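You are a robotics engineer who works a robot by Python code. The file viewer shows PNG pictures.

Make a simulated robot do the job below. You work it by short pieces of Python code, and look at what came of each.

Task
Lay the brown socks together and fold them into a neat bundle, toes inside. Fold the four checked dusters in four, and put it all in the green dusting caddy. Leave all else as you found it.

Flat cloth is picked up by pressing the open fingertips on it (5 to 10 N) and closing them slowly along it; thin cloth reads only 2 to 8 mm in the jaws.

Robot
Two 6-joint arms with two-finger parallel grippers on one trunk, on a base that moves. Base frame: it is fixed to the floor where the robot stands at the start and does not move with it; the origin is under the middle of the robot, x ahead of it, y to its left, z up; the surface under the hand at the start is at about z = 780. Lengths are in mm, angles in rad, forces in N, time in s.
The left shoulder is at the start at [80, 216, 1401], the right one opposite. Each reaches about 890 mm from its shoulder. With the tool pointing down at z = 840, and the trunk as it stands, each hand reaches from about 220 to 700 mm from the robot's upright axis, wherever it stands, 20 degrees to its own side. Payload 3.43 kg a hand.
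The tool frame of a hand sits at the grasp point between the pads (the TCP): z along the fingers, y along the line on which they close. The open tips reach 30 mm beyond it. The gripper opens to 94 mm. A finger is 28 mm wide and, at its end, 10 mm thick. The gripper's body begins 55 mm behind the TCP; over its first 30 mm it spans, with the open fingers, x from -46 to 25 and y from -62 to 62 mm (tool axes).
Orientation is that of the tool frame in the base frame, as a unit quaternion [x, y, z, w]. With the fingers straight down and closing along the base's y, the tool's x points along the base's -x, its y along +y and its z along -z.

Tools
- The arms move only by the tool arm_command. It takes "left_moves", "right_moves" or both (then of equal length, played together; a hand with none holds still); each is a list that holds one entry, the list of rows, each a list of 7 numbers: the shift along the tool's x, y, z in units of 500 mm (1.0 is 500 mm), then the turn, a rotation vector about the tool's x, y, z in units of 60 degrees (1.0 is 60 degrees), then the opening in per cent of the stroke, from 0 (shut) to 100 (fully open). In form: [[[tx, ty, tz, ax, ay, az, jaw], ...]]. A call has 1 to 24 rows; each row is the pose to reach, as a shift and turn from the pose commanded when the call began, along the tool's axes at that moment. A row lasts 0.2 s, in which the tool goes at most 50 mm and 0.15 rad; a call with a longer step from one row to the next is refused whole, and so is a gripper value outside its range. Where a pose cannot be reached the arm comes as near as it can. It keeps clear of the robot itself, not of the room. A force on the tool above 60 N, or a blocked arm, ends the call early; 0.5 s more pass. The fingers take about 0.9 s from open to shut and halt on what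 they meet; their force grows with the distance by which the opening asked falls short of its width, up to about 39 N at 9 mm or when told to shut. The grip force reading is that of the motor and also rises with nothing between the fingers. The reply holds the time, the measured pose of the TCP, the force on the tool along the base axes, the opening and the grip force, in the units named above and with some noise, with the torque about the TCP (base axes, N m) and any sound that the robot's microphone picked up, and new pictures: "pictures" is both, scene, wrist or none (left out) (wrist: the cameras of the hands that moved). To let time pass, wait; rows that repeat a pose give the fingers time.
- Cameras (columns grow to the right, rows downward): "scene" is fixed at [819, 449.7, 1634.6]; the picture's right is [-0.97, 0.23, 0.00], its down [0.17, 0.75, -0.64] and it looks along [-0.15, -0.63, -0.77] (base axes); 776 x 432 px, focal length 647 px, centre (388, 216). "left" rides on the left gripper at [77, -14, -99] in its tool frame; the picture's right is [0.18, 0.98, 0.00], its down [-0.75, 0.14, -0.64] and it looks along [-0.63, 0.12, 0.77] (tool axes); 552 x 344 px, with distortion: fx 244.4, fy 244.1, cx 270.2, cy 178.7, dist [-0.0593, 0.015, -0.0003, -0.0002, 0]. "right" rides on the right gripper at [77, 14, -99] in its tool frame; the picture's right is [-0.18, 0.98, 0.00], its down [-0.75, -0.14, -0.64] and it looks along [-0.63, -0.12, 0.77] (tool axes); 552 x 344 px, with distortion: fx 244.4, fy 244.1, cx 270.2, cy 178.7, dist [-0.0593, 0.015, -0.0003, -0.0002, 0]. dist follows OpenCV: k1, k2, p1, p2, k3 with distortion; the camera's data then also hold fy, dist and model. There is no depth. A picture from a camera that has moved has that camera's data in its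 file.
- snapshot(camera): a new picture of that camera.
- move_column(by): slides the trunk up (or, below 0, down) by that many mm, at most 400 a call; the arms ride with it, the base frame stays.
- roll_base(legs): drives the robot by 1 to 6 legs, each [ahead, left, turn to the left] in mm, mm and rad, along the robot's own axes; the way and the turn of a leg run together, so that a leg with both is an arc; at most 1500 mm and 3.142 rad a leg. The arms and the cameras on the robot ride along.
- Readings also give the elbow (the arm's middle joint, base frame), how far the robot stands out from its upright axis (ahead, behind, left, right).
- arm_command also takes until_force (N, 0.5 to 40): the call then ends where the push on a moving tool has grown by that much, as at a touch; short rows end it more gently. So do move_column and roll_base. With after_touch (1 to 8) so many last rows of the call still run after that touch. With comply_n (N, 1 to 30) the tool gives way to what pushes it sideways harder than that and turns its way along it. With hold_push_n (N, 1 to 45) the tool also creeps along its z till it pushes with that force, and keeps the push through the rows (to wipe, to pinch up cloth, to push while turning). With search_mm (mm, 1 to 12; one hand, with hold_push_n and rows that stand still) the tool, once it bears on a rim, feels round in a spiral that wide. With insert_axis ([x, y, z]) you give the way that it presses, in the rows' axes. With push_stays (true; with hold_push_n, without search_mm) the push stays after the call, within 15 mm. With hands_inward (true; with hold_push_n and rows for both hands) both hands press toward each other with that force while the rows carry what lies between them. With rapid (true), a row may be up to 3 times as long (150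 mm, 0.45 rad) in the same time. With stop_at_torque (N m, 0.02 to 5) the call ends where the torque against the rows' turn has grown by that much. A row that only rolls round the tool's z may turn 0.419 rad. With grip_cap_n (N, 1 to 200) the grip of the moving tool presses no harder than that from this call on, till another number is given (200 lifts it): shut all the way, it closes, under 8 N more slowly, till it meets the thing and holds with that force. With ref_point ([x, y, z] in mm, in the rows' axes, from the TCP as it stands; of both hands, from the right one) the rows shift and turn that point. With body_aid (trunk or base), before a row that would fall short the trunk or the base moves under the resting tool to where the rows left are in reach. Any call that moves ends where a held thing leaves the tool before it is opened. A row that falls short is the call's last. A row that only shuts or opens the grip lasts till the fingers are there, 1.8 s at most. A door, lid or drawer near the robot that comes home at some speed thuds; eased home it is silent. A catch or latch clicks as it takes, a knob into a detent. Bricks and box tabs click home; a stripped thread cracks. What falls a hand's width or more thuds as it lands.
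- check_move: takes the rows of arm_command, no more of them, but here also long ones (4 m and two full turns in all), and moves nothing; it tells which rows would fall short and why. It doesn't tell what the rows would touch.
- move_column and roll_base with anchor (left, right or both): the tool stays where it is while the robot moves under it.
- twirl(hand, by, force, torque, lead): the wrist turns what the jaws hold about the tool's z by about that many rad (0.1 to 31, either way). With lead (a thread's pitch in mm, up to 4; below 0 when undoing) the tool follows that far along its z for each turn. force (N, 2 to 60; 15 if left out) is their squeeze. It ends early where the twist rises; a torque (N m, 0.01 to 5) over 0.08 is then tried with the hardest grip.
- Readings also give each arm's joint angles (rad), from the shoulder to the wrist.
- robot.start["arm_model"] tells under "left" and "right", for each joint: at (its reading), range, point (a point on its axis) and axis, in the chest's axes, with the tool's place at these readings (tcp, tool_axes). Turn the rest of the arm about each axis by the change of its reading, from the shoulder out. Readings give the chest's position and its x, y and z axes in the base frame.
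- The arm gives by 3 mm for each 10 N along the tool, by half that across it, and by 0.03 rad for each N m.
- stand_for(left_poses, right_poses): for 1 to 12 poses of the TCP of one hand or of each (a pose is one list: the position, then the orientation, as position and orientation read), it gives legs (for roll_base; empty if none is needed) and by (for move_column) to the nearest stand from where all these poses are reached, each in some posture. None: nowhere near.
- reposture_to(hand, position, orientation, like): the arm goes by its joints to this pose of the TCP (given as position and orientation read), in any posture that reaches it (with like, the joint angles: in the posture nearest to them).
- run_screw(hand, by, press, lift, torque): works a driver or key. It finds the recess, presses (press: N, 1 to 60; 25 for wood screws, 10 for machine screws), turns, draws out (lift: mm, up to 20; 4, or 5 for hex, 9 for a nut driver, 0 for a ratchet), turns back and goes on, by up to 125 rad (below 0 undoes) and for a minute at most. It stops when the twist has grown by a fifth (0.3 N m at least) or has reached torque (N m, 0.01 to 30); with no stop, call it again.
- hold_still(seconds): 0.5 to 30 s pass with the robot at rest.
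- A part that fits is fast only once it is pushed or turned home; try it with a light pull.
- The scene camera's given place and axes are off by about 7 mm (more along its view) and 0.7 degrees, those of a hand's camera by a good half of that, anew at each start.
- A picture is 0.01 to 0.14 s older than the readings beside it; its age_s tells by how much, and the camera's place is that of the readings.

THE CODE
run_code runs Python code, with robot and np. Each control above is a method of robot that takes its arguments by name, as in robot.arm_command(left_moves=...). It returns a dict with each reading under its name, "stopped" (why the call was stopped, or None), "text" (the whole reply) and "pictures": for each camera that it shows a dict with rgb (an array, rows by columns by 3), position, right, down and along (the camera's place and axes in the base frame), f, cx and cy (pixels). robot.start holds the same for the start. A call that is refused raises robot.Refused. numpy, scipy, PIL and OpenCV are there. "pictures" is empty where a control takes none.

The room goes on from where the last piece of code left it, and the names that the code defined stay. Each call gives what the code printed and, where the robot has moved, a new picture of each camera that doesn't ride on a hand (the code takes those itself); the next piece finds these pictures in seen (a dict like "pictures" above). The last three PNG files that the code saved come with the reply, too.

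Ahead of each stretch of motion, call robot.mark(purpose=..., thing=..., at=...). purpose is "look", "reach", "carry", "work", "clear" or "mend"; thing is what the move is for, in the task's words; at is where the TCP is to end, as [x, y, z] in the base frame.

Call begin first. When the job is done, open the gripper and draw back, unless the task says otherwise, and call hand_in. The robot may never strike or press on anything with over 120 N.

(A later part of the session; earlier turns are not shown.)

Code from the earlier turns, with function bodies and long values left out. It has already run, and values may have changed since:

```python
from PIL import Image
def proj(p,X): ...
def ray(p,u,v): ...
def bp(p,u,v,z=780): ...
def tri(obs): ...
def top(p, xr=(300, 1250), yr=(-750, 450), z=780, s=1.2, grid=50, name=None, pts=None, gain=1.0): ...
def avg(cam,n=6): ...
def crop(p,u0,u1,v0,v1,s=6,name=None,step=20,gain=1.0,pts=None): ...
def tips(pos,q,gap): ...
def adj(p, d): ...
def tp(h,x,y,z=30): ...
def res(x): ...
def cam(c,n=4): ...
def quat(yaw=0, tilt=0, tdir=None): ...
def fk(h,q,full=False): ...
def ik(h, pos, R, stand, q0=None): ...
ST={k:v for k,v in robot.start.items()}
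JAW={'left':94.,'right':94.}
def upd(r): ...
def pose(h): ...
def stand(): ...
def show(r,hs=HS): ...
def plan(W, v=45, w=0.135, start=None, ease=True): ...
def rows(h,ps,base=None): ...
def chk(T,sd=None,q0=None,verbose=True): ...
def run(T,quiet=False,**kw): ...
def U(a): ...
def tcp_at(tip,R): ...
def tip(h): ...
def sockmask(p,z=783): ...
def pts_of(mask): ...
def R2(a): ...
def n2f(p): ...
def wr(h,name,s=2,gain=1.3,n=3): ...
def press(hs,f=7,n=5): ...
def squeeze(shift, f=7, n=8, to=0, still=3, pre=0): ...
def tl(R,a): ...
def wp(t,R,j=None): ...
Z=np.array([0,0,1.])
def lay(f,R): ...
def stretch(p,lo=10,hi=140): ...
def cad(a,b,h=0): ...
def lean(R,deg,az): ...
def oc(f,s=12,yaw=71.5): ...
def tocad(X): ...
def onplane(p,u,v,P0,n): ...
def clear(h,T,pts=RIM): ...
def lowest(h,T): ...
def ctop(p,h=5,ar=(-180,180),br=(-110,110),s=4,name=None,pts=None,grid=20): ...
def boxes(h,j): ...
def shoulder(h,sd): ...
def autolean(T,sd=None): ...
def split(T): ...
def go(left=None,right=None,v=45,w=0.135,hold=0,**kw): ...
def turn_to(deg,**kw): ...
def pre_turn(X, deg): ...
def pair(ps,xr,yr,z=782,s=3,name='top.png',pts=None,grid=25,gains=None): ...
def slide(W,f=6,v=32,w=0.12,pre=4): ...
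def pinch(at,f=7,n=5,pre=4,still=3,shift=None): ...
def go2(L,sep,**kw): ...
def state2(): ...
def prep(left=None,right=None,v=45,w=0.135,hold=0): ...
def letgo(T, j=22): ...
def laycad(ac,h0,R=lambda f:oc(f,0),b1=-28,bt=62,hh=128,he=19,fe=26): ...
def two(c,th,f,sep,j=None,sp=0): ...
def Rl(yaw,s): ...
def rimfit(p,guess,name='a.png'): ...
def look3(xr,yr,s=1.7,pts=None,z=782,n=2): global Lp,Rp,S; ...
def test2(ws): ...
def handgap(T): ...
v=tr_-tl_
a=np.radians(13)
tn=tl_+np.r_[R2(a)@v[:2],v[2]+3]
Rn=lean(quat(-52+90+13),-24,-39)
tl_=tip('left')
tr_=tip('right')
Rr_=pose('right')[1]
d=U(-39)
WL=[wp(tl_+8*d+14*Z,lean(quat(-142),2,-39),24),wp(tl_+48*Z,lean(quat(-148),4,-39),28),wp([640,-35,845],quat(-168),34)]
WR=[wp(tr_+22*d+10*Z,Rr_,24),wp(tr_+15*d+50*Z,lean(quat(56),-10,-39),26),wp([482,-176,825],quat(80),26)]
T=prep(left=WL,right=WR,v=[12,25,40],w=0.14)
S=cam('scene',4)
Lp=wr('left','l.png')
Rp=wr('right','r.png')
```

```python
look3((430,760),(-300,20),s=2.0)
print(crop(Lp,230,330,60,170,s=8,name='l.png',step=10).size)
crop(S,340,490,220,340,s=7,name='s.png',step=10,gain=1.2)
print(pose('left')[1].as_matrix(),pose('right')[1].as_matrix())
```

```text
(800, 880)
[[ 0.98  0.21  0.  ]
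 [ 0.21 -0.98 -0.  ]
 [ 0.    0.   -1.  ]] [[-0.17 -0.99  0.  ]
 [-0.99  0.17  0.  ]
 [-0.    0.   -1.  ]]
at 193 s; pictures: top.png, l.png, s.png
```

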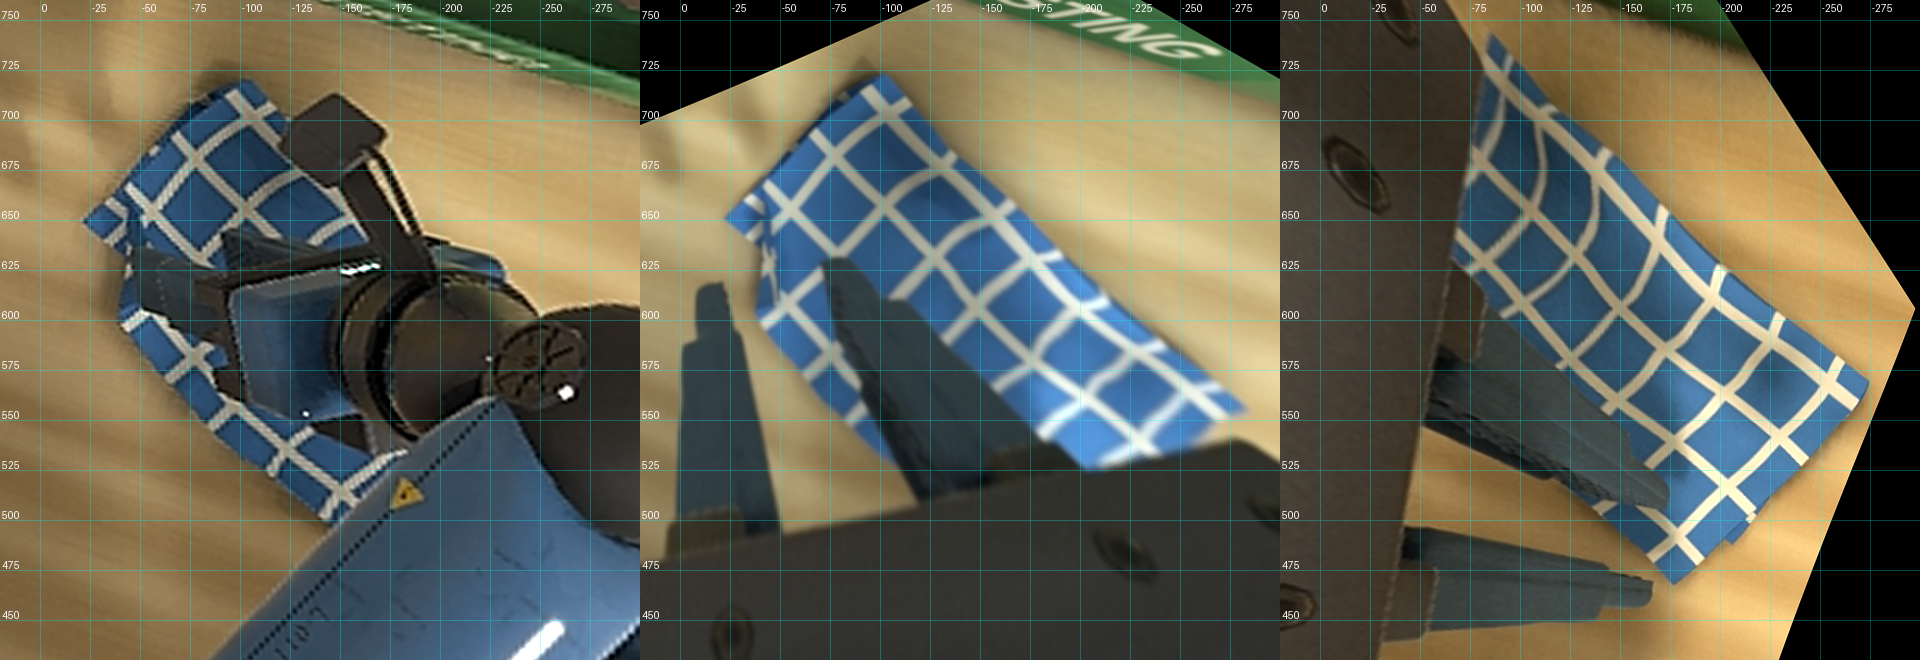

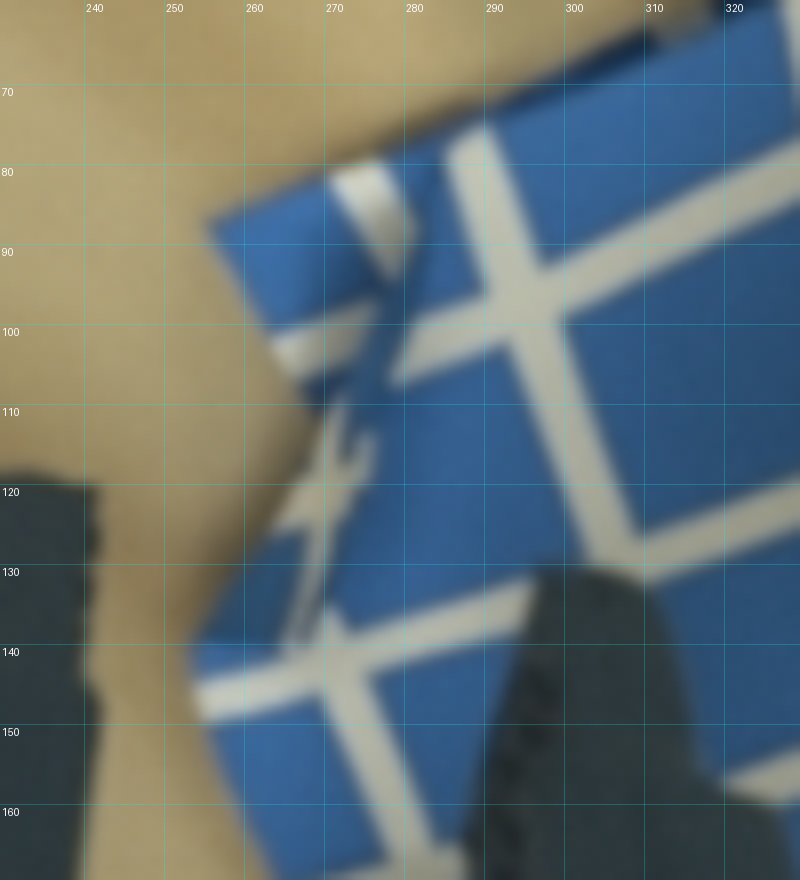

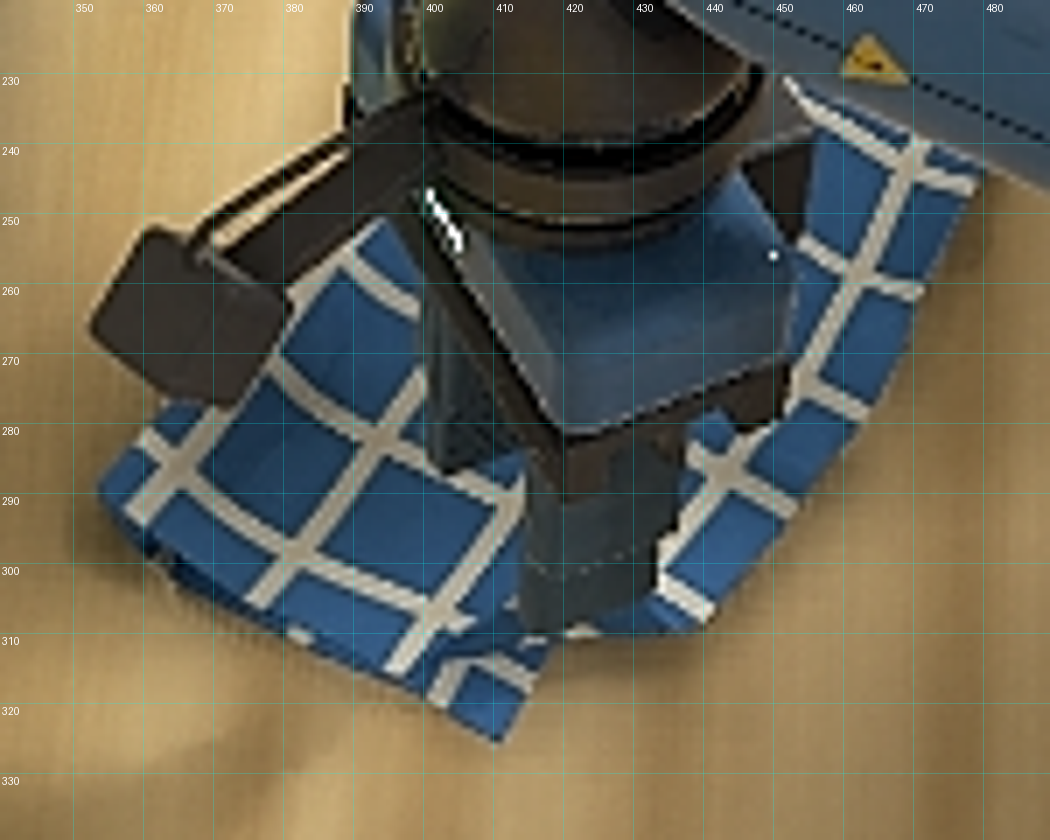

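```python
robot.mark(purpose='mend',thing='blue checked duster',at=[630,-41,818])
T=prep(left=[(np.array([631,-41,835.]),quat(-169),34),(np.array([630,-41,818.]),quat(-170),30)],
       right=[(np.array([484,-176.5,830.]),quat(86),26),(np.array([485,-176.6,816.]),quat(88),26)],v=30)
r=run(T)
Lp=wr('left','l.png');Rp=wr('right','r.png')
```

```text
left 3 rows; worst ik 0.0 at 0 last 0.0 min elbow z 1027 max dq 0.08 end q [-0.36  0.43  0.    1.24  0.   -1.67 -2.39]
right 3 rows; worst ik 0.0 at 1 last 0.0 min elbow z 980 max dq 0.07 end q [-0.24  0.04  0.    1.77  0.   -1.81 -1.5 ]
   left rim (152.3, 'cam', 2) low (856.0, 'carr', 2)
   right rim (266.5, 'body', 2) low (854.0, 'carr', 2)
t 193.8 stopped: None chest [  83.5   39.3  -12.1 1340.8]
  left [630.1, -41.1, 818.0] F [0.5, -0.9, -1.5] gap 29.6 gf 0.1 q [-0.365, 0.431, 0.0, 1.244, 0.0, -1.676, -2.393] el [362.0, 133.0, 1027.0]
  right [485.0, -176.7, 815.4] F [-1.3, -0.1, 0.3] gap 25.5 gf 0.1 q [-0.241, 0.042, 0.0, 1.772, 0.002, -1.817, -1.499] el [169.0, -187.0, 980.0]
  | left joints allow a turn about the tool's z of: [0.524, -5.411] | right joints allow a turn about the tool's z of: [4.363, -1.396]
at 194 s; pictures: scene, l.png, r.png
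```

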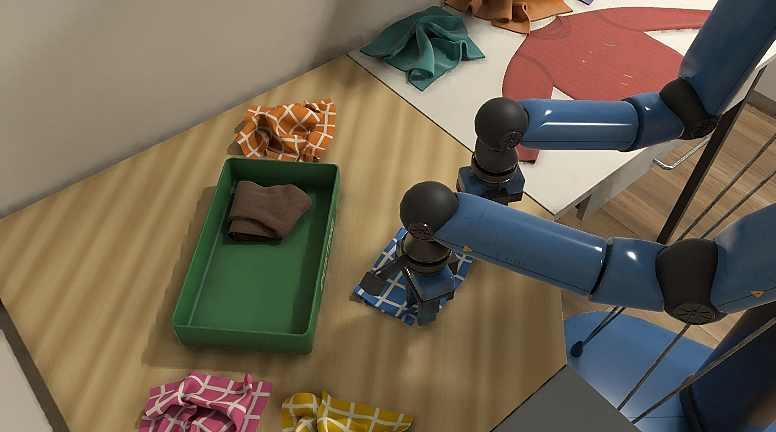

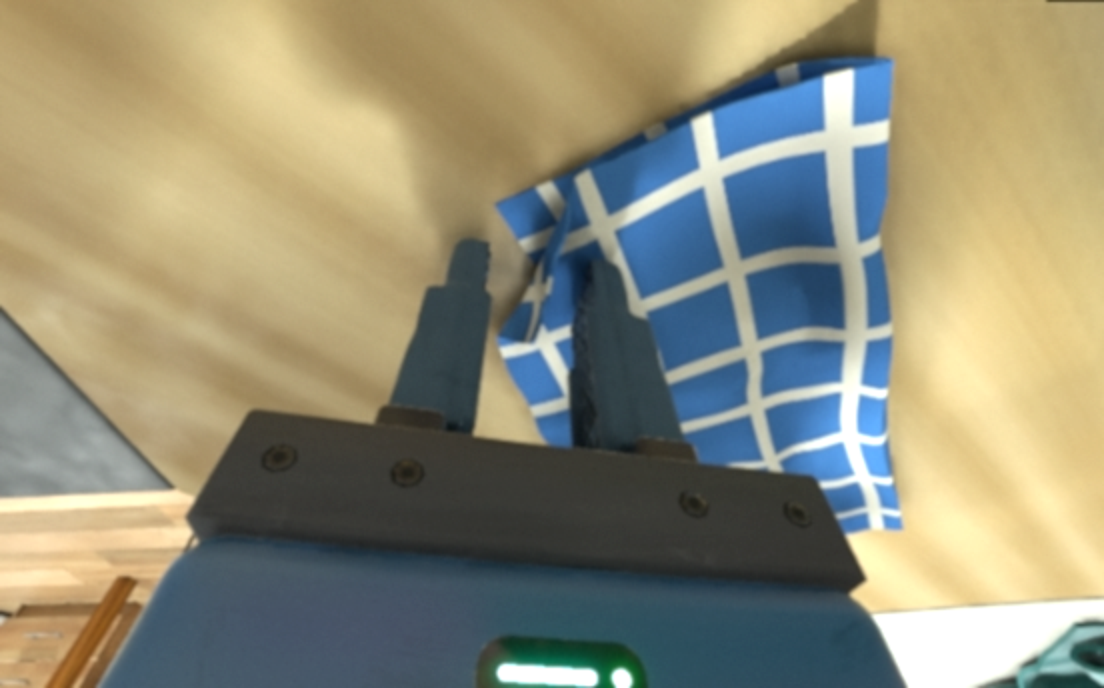

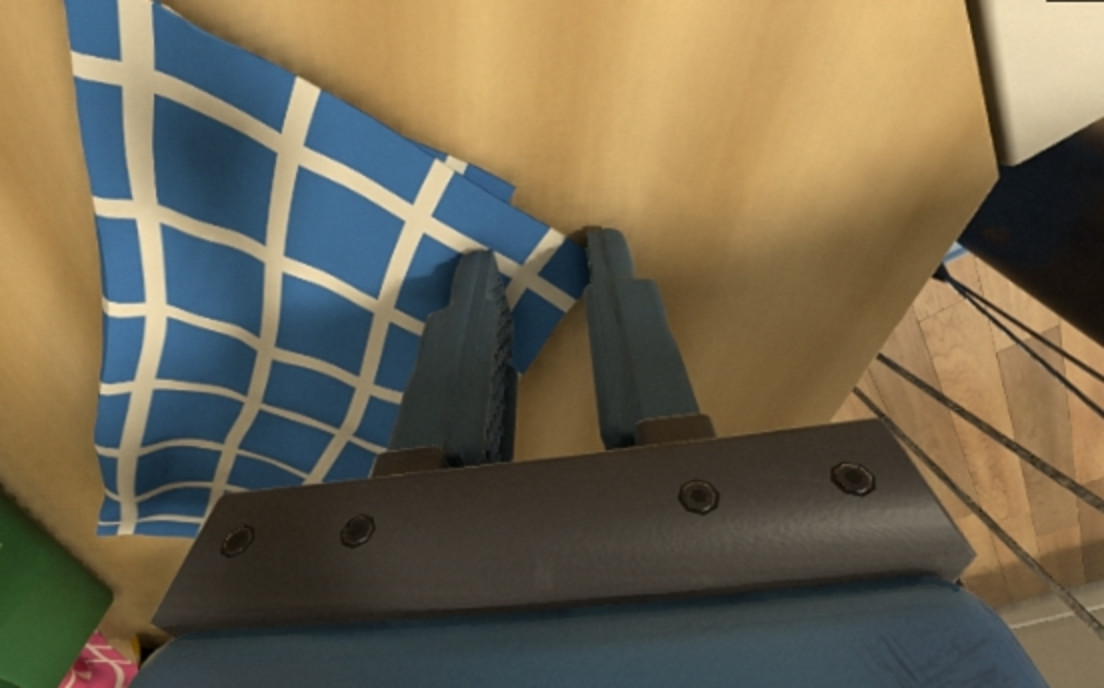

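```python
robot.mark(purpose='mend',thing='blue checked duster',at=[630,-41,818])
r=squeeze({'left':np.zeros(3)},f=0,n=3,still=1)
robot.mark(purpose='mend',thing='blue checked duster',at=[497,-177,812])
r=pinch({'right':[485,-176.6,814]},f=6,n=5,pre=3,still=3,shift={'right':12*U(-1)})
Lp=wr('left','l.png');Rp=wr('right','r.png')
```

```text
t 200.0 stopped: None chest [  83.6   39.3  -12.1 1340.8]
  left [629.7, -41.0, 817.7] F [0.4, -1.2, -1.4] gap 2.0 gf 11.9 q [-0.365, 0.429, 0.0, 1.244, 0.0, -1.676, -2.393] el [361.0, 133.0, 1027.0]
  | left joints allow a turn about the tool's z of: [0.524, -5.411]
t 202.4 stopped: None chest [  82.6   39.6  -12.1 1340.8]
  right [497.0, -176.6, 812.2] F [-0.9, -1.0, 3.1] gap 1.4 gf 38.9 q [-0.243, 0.075, 0.0, 1.721, -0.005, -1.799, -1.501] el [181.0, -185.9, 982.0]
  | right joints allow a turn about the tool's z of: [4.363, -1.396]
at 202 s; pictures: scene, l.png, r.png
```

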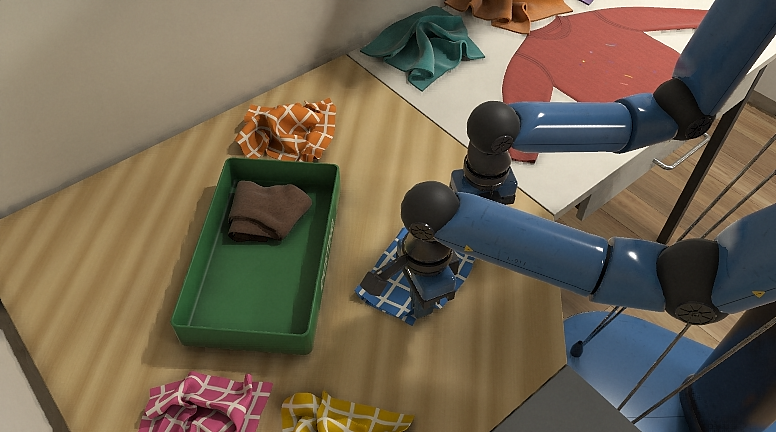

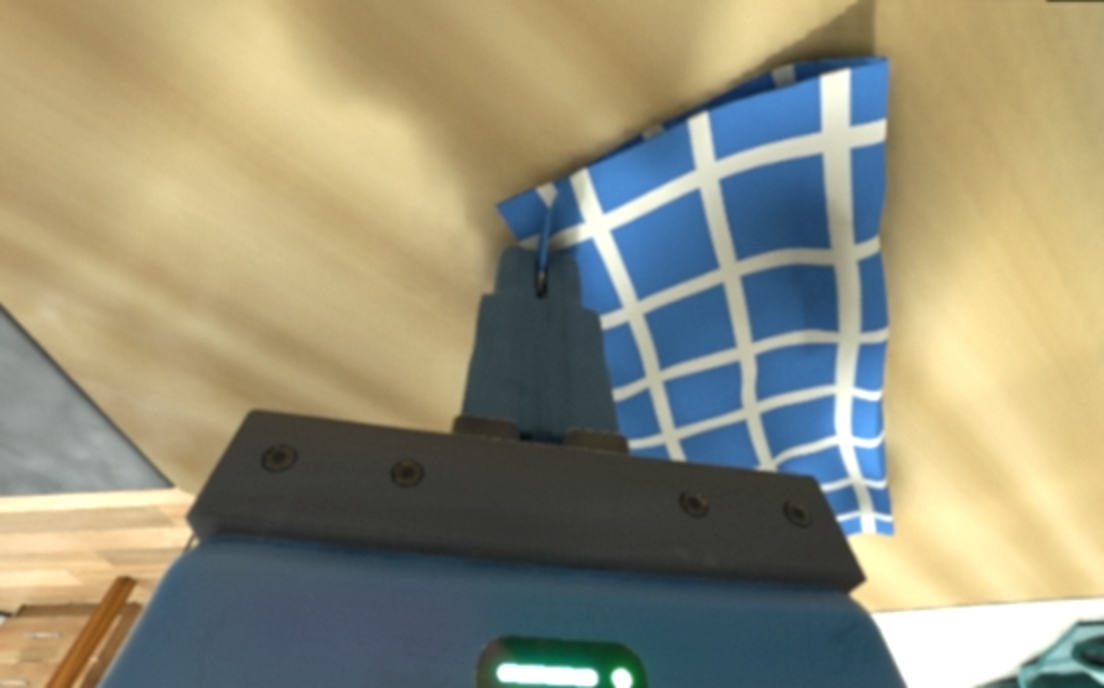

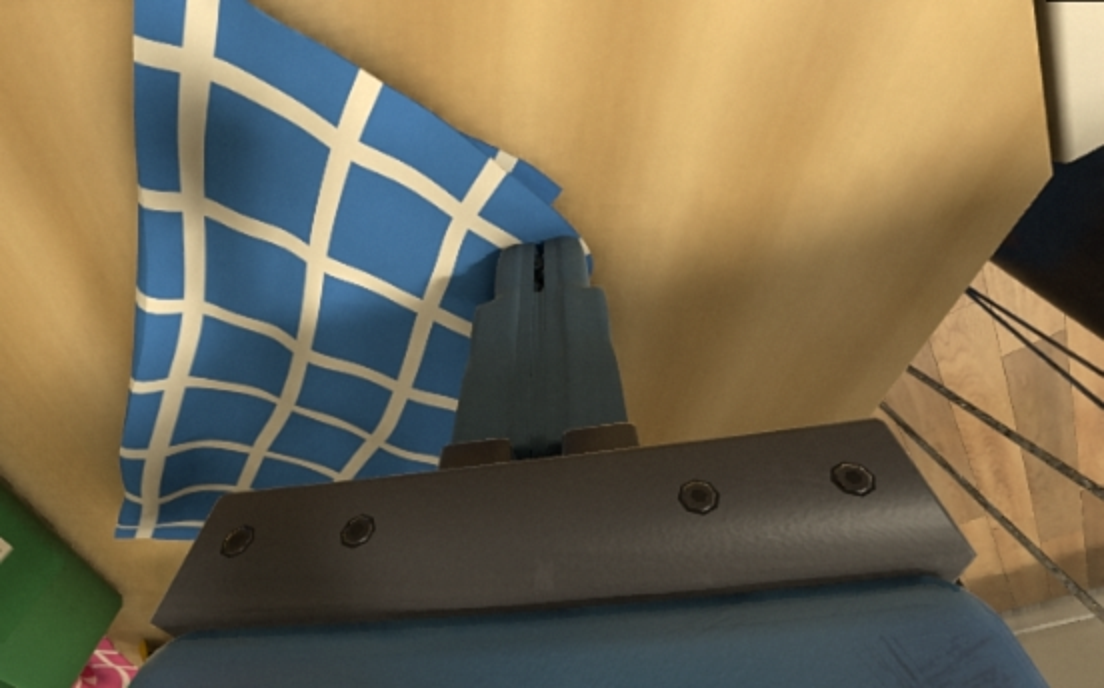

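```python
Rp=cam('right',5)
crop(Rp,220,330,60,180,s=8,name='r.png',step=0,gain=1.5)
Lp=cam('left',5)
crop(Lp,220,330,60,180,s=8,name='l.png',step=0,gain=1.3)
print(ST['text'] if 'text' in ST else ST.keys())
print(robot.start['text'][:1200])
```

```text
time: 0.0
left_position: [448.2, 105.5, 915.8]
left_orientation: [-0.001, 1.0, 0.0, 0.0]
left_wrist_force: [0.0, 0.0, 0.0]
left_ft_torque: [0.0, 0.0, 0.0]
left_finger_gap: 93.8
left_gripper_force: 0.1
left_joint angles: [-0.29, 0.103, 0.0, 1.827, 0.0, -1.93, 0.291]
left_elbow: [151.0, 194.0, 1044.0]
right_position: [399.1, -317.3, 927.9]
right_orientation: [0.0, 1.0, 0.0, 0.0]
right_wrist_force: [0.0, 0.0, 0.0]
right_ft_torque: [0.0, 0.0, 0.0]
right_finger_gap: 93.8
right_gripper_force: 0.1
right_joint angles: [0.309, -0.021, 0.0, 2.011, 0.0, -1.99, -0.309]
right_elbow: [108.0, -225.0, 1037.0]
trunk travel left (down, up): [-732.0, 108.0]
robot x, y, heading: [-1.3, -0.6, -0.002]
stands out: [500.0, 330.0, 300.0, 380.0]
chest position: [0.2, -0.1, 1400.4]
chest axes: [[1.0, 0.0, -0.0002], [0.0, 1.0, 0.0], [0.0002, 0.0, 1.0]]
time: 0.0
left_position: [448.2, 105.5, 915.8]
left_orientation: [-0.001, 1.0, 0.0, 0.0]
left_wrist_force: [0.0, 0.0, 0.0]
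left_ft_torque: [0.0, 0.0, 0.0]
left_finger_gap: 93.8
left_gripper_force: 0.1
left_joint angles: [-0.29, 0.103, 0.0, 1.827, 0.0, -1.93, 0.291]
left_elbow: [151.0, 194.0, 1044.0]
right_position: [399.1, -317.3, 927.9]
right_orientation: [0.0, 1.0, 0.0, 0.0]
right_wrist_force: [0.0, 0.0, 0.0]
right_ft_torque: [0.0, 0.0, 0.0]
right_finger_gap: 93.8
right_gripper_force: 0.1
right_joint angles: [0.309, -0.021, 0.0, 2.011, 0.0, -1.99, -0.309]
right_elbow: [108.0, -225.0, 1037.0]
trunk travel left (down, up): [-732.0, 108.0]
robot x, y, heading: [-1.3, -0.6, -0.002]
stands out: [500.0, 330.0, 300.0, 380.0]
chest position: [0.2, -0.1, 1400.4]
chest axes: [[1.0, 0.0, -0.0002], [0.0, 1.0, 0.0], [0.0002, 0.0, 1.0]]
at 202 s; pictures: r.png, l.png
```

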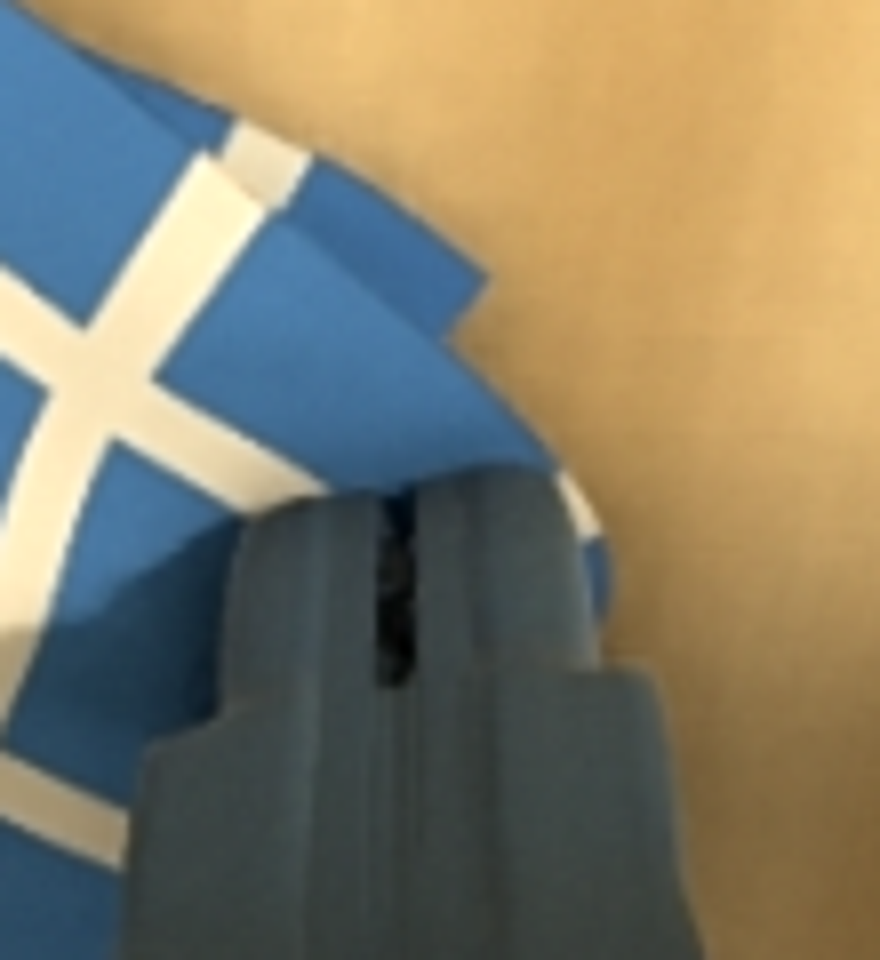

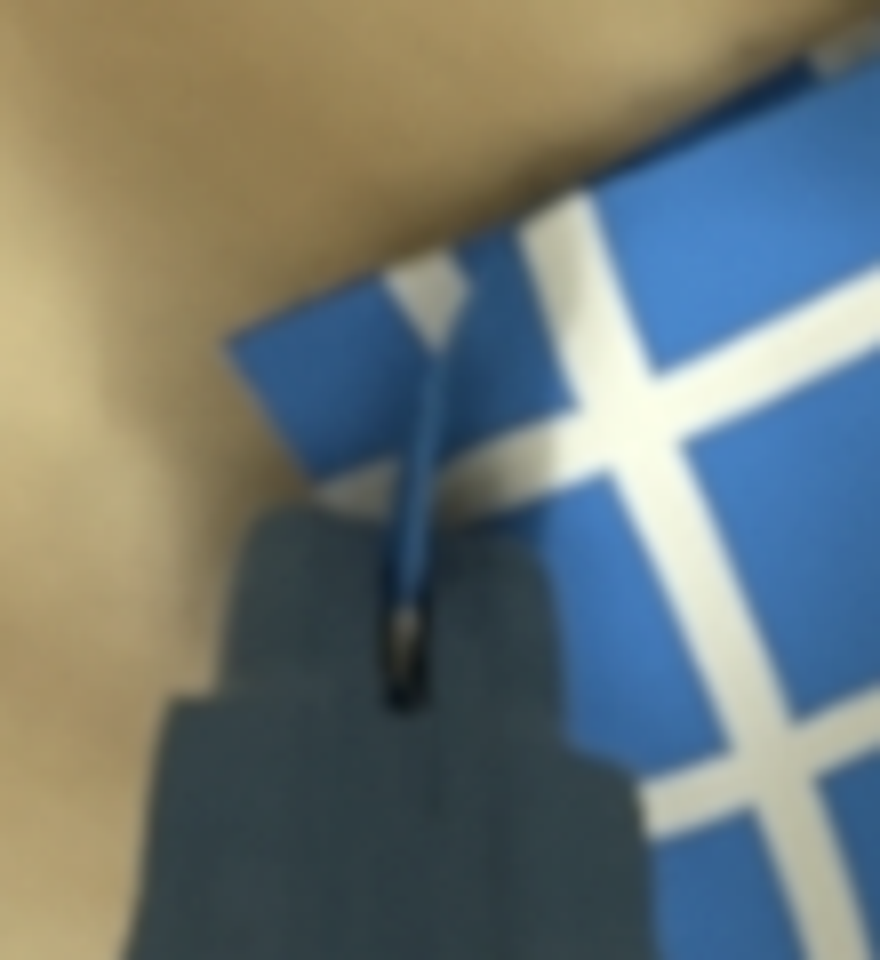

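```python
robot.mark(purpose='mend',thing='blue checked duster',at=[600,-150,890])
L0=tip('left').copy();R0_=tip('right').copy(); L0[2]=R0_[2]=780
Fw=U(-43)
def Lq(yaw,f,az): return lean(quat(yaw),f,az)
T=prep(left=[wp(L0+10*Fw+38*Z,Lq(-163,14,-70),0)],right=[wp(R0_+8*Fw+38*Z,Lq(84,6,-30),0)],v=25)
r=run(T)
Lp=wr('left','l.png');Rp=wr('right','r.png')
```

```text
left 4 rows; worst ik 0.0 at 3 last 0.0 min elbow z 1010 max dq 0.08 end q [-0.3   0.33  0.    1.47  0.16 -1.61 -2.32]
right 4 rows; worst ik 0.0 at 0 last 0.0 min elbow z 981 max dq 0.05 end q [-0.26  0.05  0.    1.86 -0.06 -1.82 -1.43]
   left rim (158.0, 'cam', 0) low (860.5, 'carr', 0)
   right rim (256.1, 'body', 0) low (856.6, 'carr', 0)
t 203.6 stopped: None chest [  83.6   39.4  -12.1 1340.8]
  left [634.7, -40.6, 847.4] F [-1.4, -0.7, -1.4] gap 2.0 gf 12.3 q [-0.295, 0.328, 0.0, 1.473, 0.159, -1.614, -2.314] el [340.0, 160.0, 1010.0]
  right [500.2, -180.2, 845.2] F [-0.5, 0.9, -0.3] gap 1.4 gf 38.8 q [-0.26, 0.047, 0.0, 1.857, -0.056, -1.82, -1.436] el [171.0, -185.0, 981.0]
  | left joints allow a turn about the tool's z of: [0.698, -5.236] | right joints allow a turn about the tool's z of: [4.363, -1.571]
at 204 s; pictures: scene, l.png, r.png
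```

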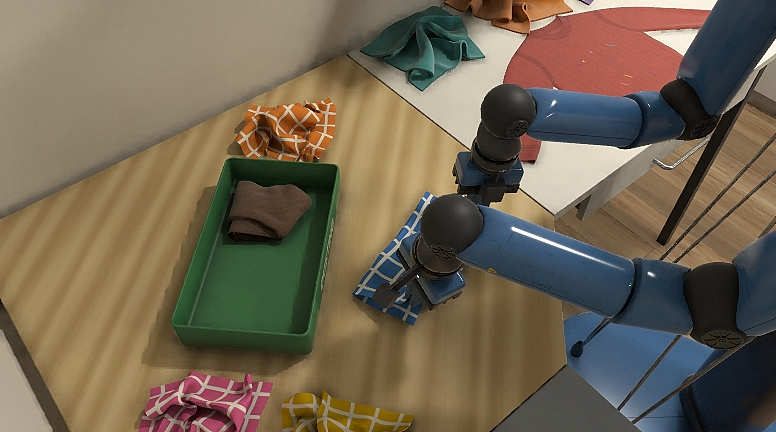

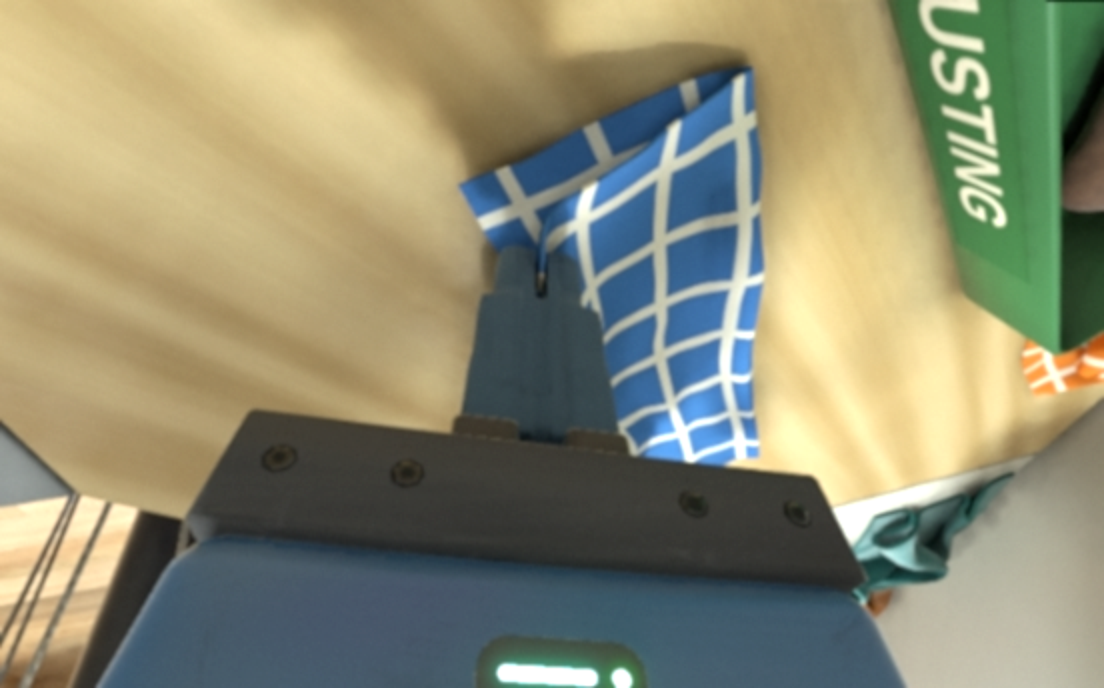

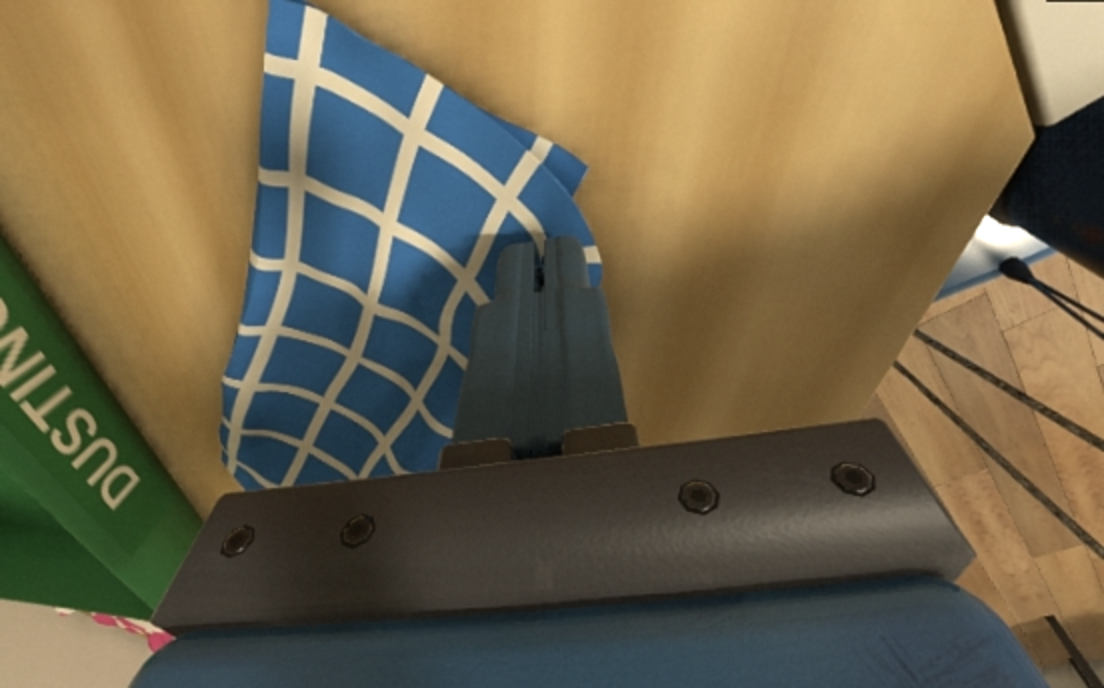

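```python
robot.mark(purpose='work',thing='blue checked duster',at=[600,-150,830])
u_=U(47)
Lw=[wp(L0+50*Fw+80*Z,Lq(-150,38,-58),0),wp(L0+105*Fw+92*Z,Lq(-138,58,-48),0),wp(L0+128*Fw+82*Z,Lq(-135,64,-45),0),wp(L0+88*Fw+78*Z,Lq(-148,58,-58),0),wp(L0+52*Fw+50*Z,Lq(-164,50,-74),0)]
Rw=[wp(R0_+52*Fw+82*Z,Lq(80,16,-35),0),wp(R0_+112*Fw+96*Z,Lq(76,26,-35),0),wp(R0_+138*Fw+86*Z,Lq(74,30,-35),0),wp(R0_+96*Fw+80*Z,Lq(78,26,-30),0),wp(R0_+60*Fw+48*Z,Lq(84,20,-20),0)]
T=prep(left=Lw,right=Rw,v=32,w=0.12)
print(handgap(T))
r=run(T)
look3((430,760),(-300,20),s=2.0)
Lp=wr('left','l.png');Rp=wr('right','r.png')
```

```text
left 14 rows; worst ik 0.0 at 7 last 0.0 min elbow z 989 max dq 0.18 end q [-0.11  0.22  0.    1.43  0.75 -1.18 -2.67]
right 14 rows; worst ik 0.0 at 7 last 0.0 min elbow z 979 max dq 0.08 end q [-0.2  -0.    0.    1.91 -0.12 -1.58 -1.49]
   left rim (115.5, 'fing', 8) low (837.1, 'body', 13)
   right rim (184.9, 'fing', 8) low (881.8, 'carr', 13)
(92.6, 'wrist', 0)
t 207.0 stopped: None chest [  83.7   39.3  -12.1 1340.8]
  left [660.6, -54.2, 848.9] F [0.4, -5.2, 0.3] gap 2.0 gf 12.0 q [-0.112, 0.215, 0.0, 1.429, 0.754, -1.175, -2.667] el [314.0, 198.0, 995.0]
  right [530.9, -214.8, 856.1] F [-1.0, 0.5, 1.1] gap 1.4 gf 38.9 q [-0.201, -0.003, 0.0, 1.913, -0.112, -1.576, -1.489] el [152.0, -188.0, 978.0]
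  | left joints allow a turn about the tool's z of: [0.349, -5.585] | right joints allow a turn about the tool's z of: [4.363, -1.396]
at 207 s; pictures: scene, top.png, l.png, r.png
```

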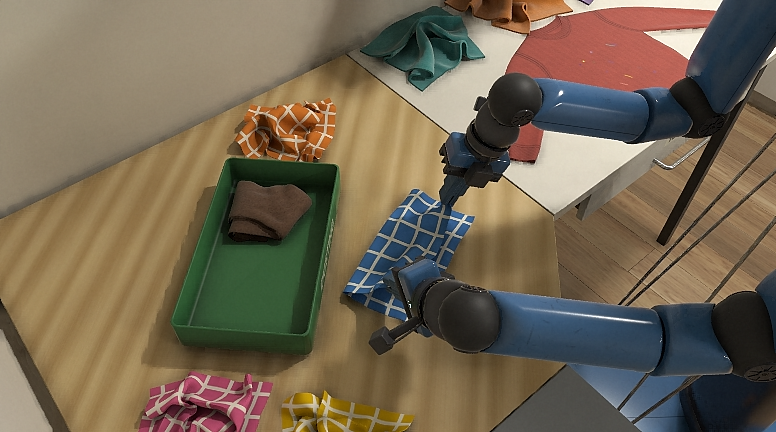

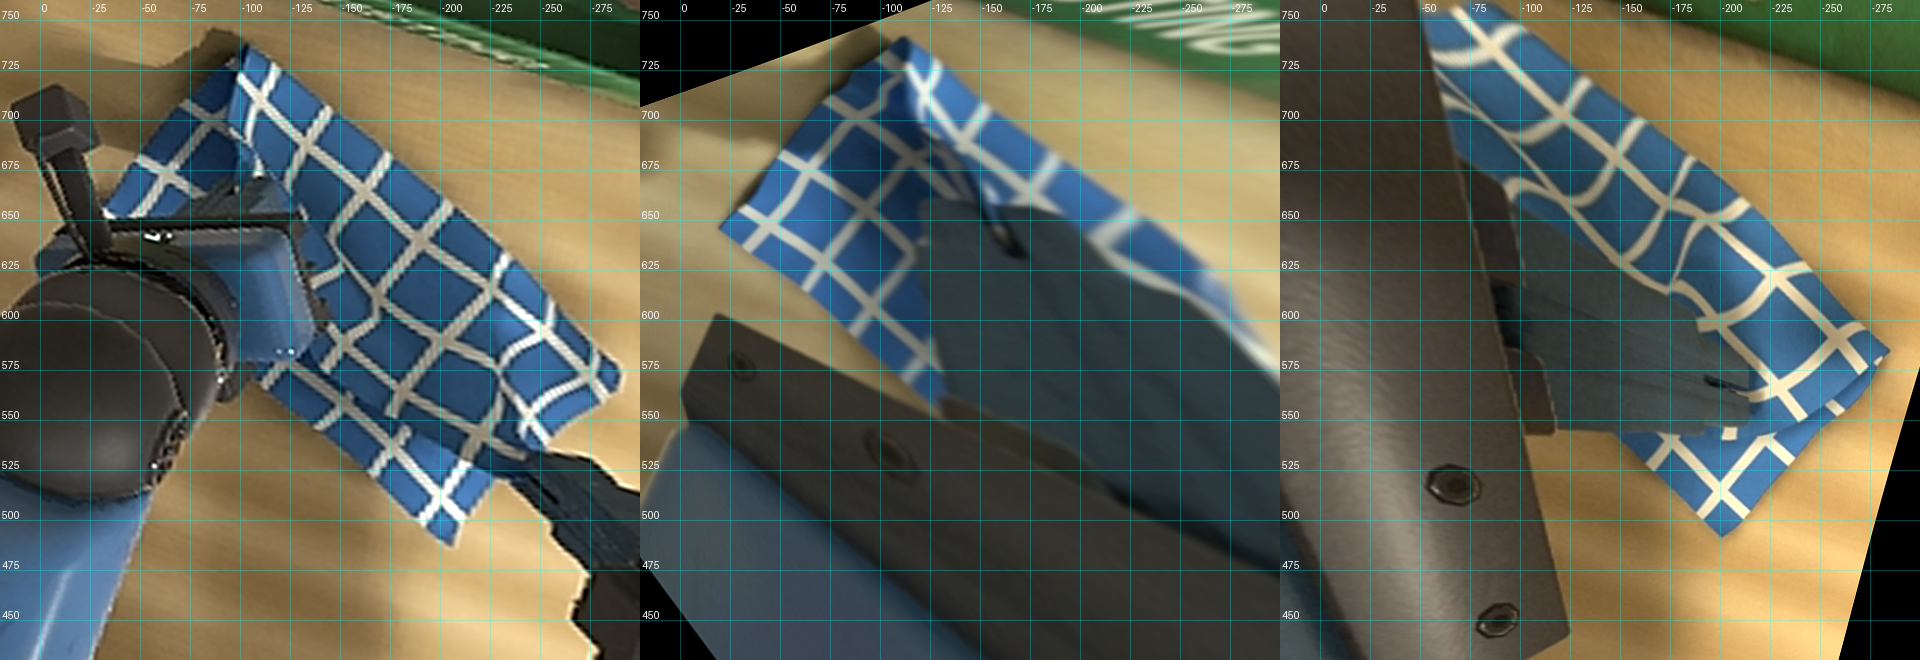

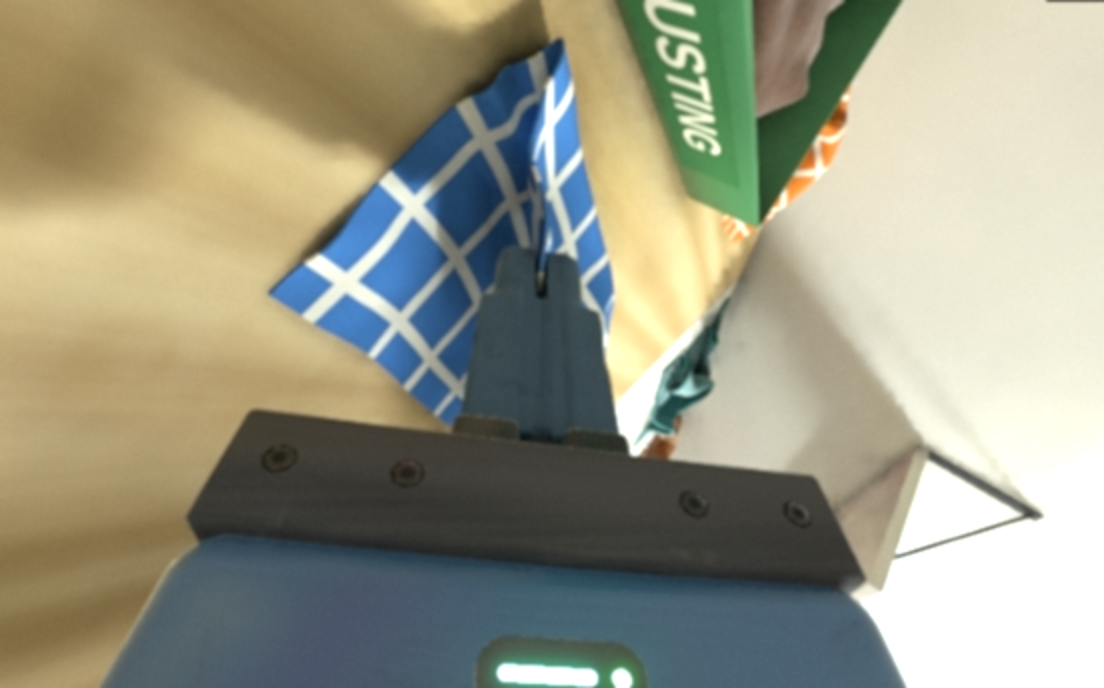

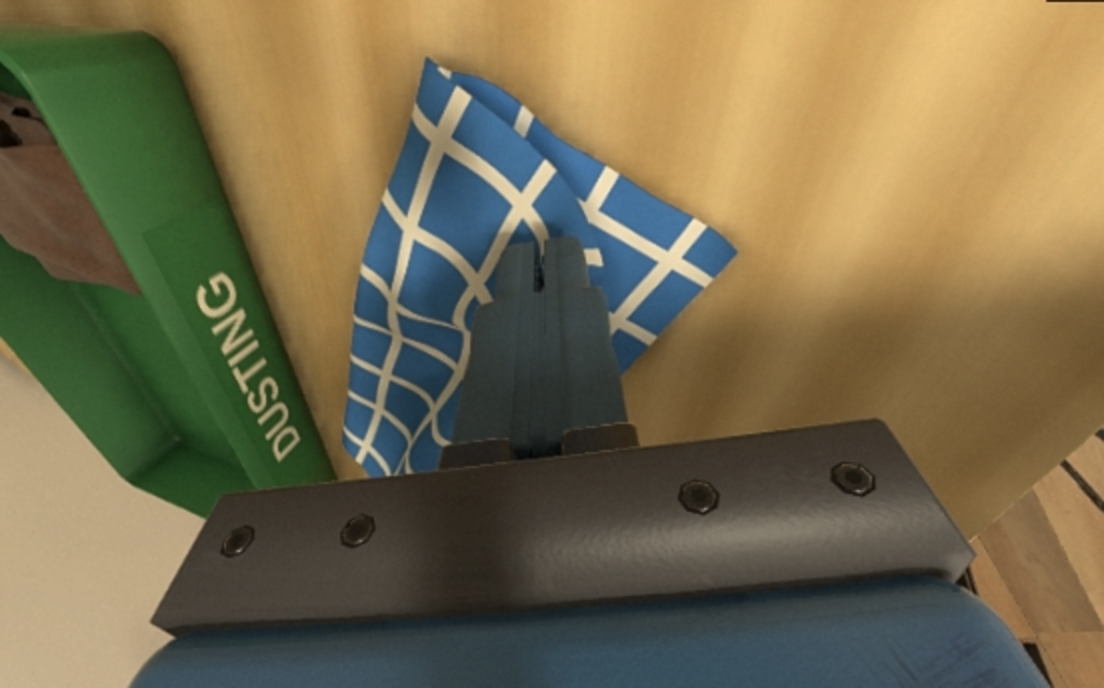

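```python
robot.mark(purpose='work',thing='blue checked duster',at=[648,-30,818])
RL=Lq(-170,48,-80); RR=Lq(88,14,-5)
T=prep(left=[wp([654,-57,810],Lq(-168,49,-78),0),wp([648,-49,796],RL,0)],right=[wp([526,-206,806],Lq(86,17,-12),0),wp([519,-199,789],RR,0)],v=25,w=0.12)
r=run(T)
robot.mark(purpose='clear',thing='blue checked duster',at=[640,30,880])
T=prep(left=[wp([645,-28,800],RL,14),wp([642,-4,812],RL,16),wp([640,10,860],Lq(-165,35,-78),20)],right=[wp([517,-199,800],RR,16),wp([513,-198,825],RR,20),wp([505,-195,865],Lq(84,10,-5),24)],v=30,w=0.12)
r=run(letgo(T,14))
look3((430,760),(-300,20),s=2.0)
Lp=wr('left','l.png');Rp=wr('right','r.png')
```

```text
left 3 rows; worst ik 0.0 at 0 last 0.0 min elbow z 993 max dq 0.09 end q [-0.05  0.2   0.    1.36  0.79 -1.24 -2.85]
right 3 rows; worst ik 0.0 at 2 last 0.0 min elbow z 978 max dq 0.05 end q [-0.19 -0.02  0.    1.83 -0.02 -1.57 -1.55]
   left rim (166.6, 'cam', 0) low (806.8, 'body', 2)
   right rim (251.1, 'body', 0) low (848.5, 'carr', 2)
t 208.2 stopped: None chest [  83.6   39.2  -12.1 1340.8]
  left [644.4, -27.3, 816.3] F [0.6, -4.7, 0.7] gap 2.0 gf 12.0 q [-0.054, 0.201, 0.0, 1.365, 0.784, -1.244, -2.845] el [311.0, 205.0, 993.0]
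  right [512.0, -198.5, 817.6] F [-1.1, 0.7, 2.0] gap 1.4 gf 39.3 q [-0.192, -0.026, 0.0, 1.834, -0.016, -1.559, -1.553] el [144.0, -189.0, 978.0]
  | left joints allow a turn about the tool's z of: [0.175, -5.76] | right joints allow a turn about the tool's z of: [4.538, -1.396]
left 5 rows; worst ik 0.0 at 3 last 0.0 min elbow z 988 max dq 0.14 end q [-0.01  0.18  0.    1.7   0.55 -1.59 -2.56]
right 5 rows; worst ik 0.0 at 1 last 0.0 min elbow z 978 max dq 0.1 end q [-0.2   0.04  0.    2.02 -0.01 -1.88 -1.48]
   left rim (179.1, 'cam', 0) low (809.6, 'body', 0)
   right rim (254.1, 'body', 0) low (854.6, 'carr', 0)
t 210.6 stopped: None chest [  83.5   39.4  -12.1 1340.8]
  left [637.1, 27.3, 884.7] F [0.3, -3.1, -0.3] gap 19.0 gf 0.1 q [-0.009, 0.183, 0.0, 1.696, 0.553, -1.593, -2.562] el [307.0, 211.0, 991.0]
  right [499.9, -193.7, 895.1] F [-0.5, -0.3, -0.5] gap 23.5 gf 0.1 q [-0.208, 0.04, 0.0, 2.021, -0.021, -1.894, -1.482] el [168.0, -188.0, 980.0]
  | left joints allow a turn about the tool's z of: [0.349, -5.585] | right joints allow a turn about the tool's z of: [4.363, -1.396]
at 211 s; pictures: scene, top.png, l.png, r.png
```

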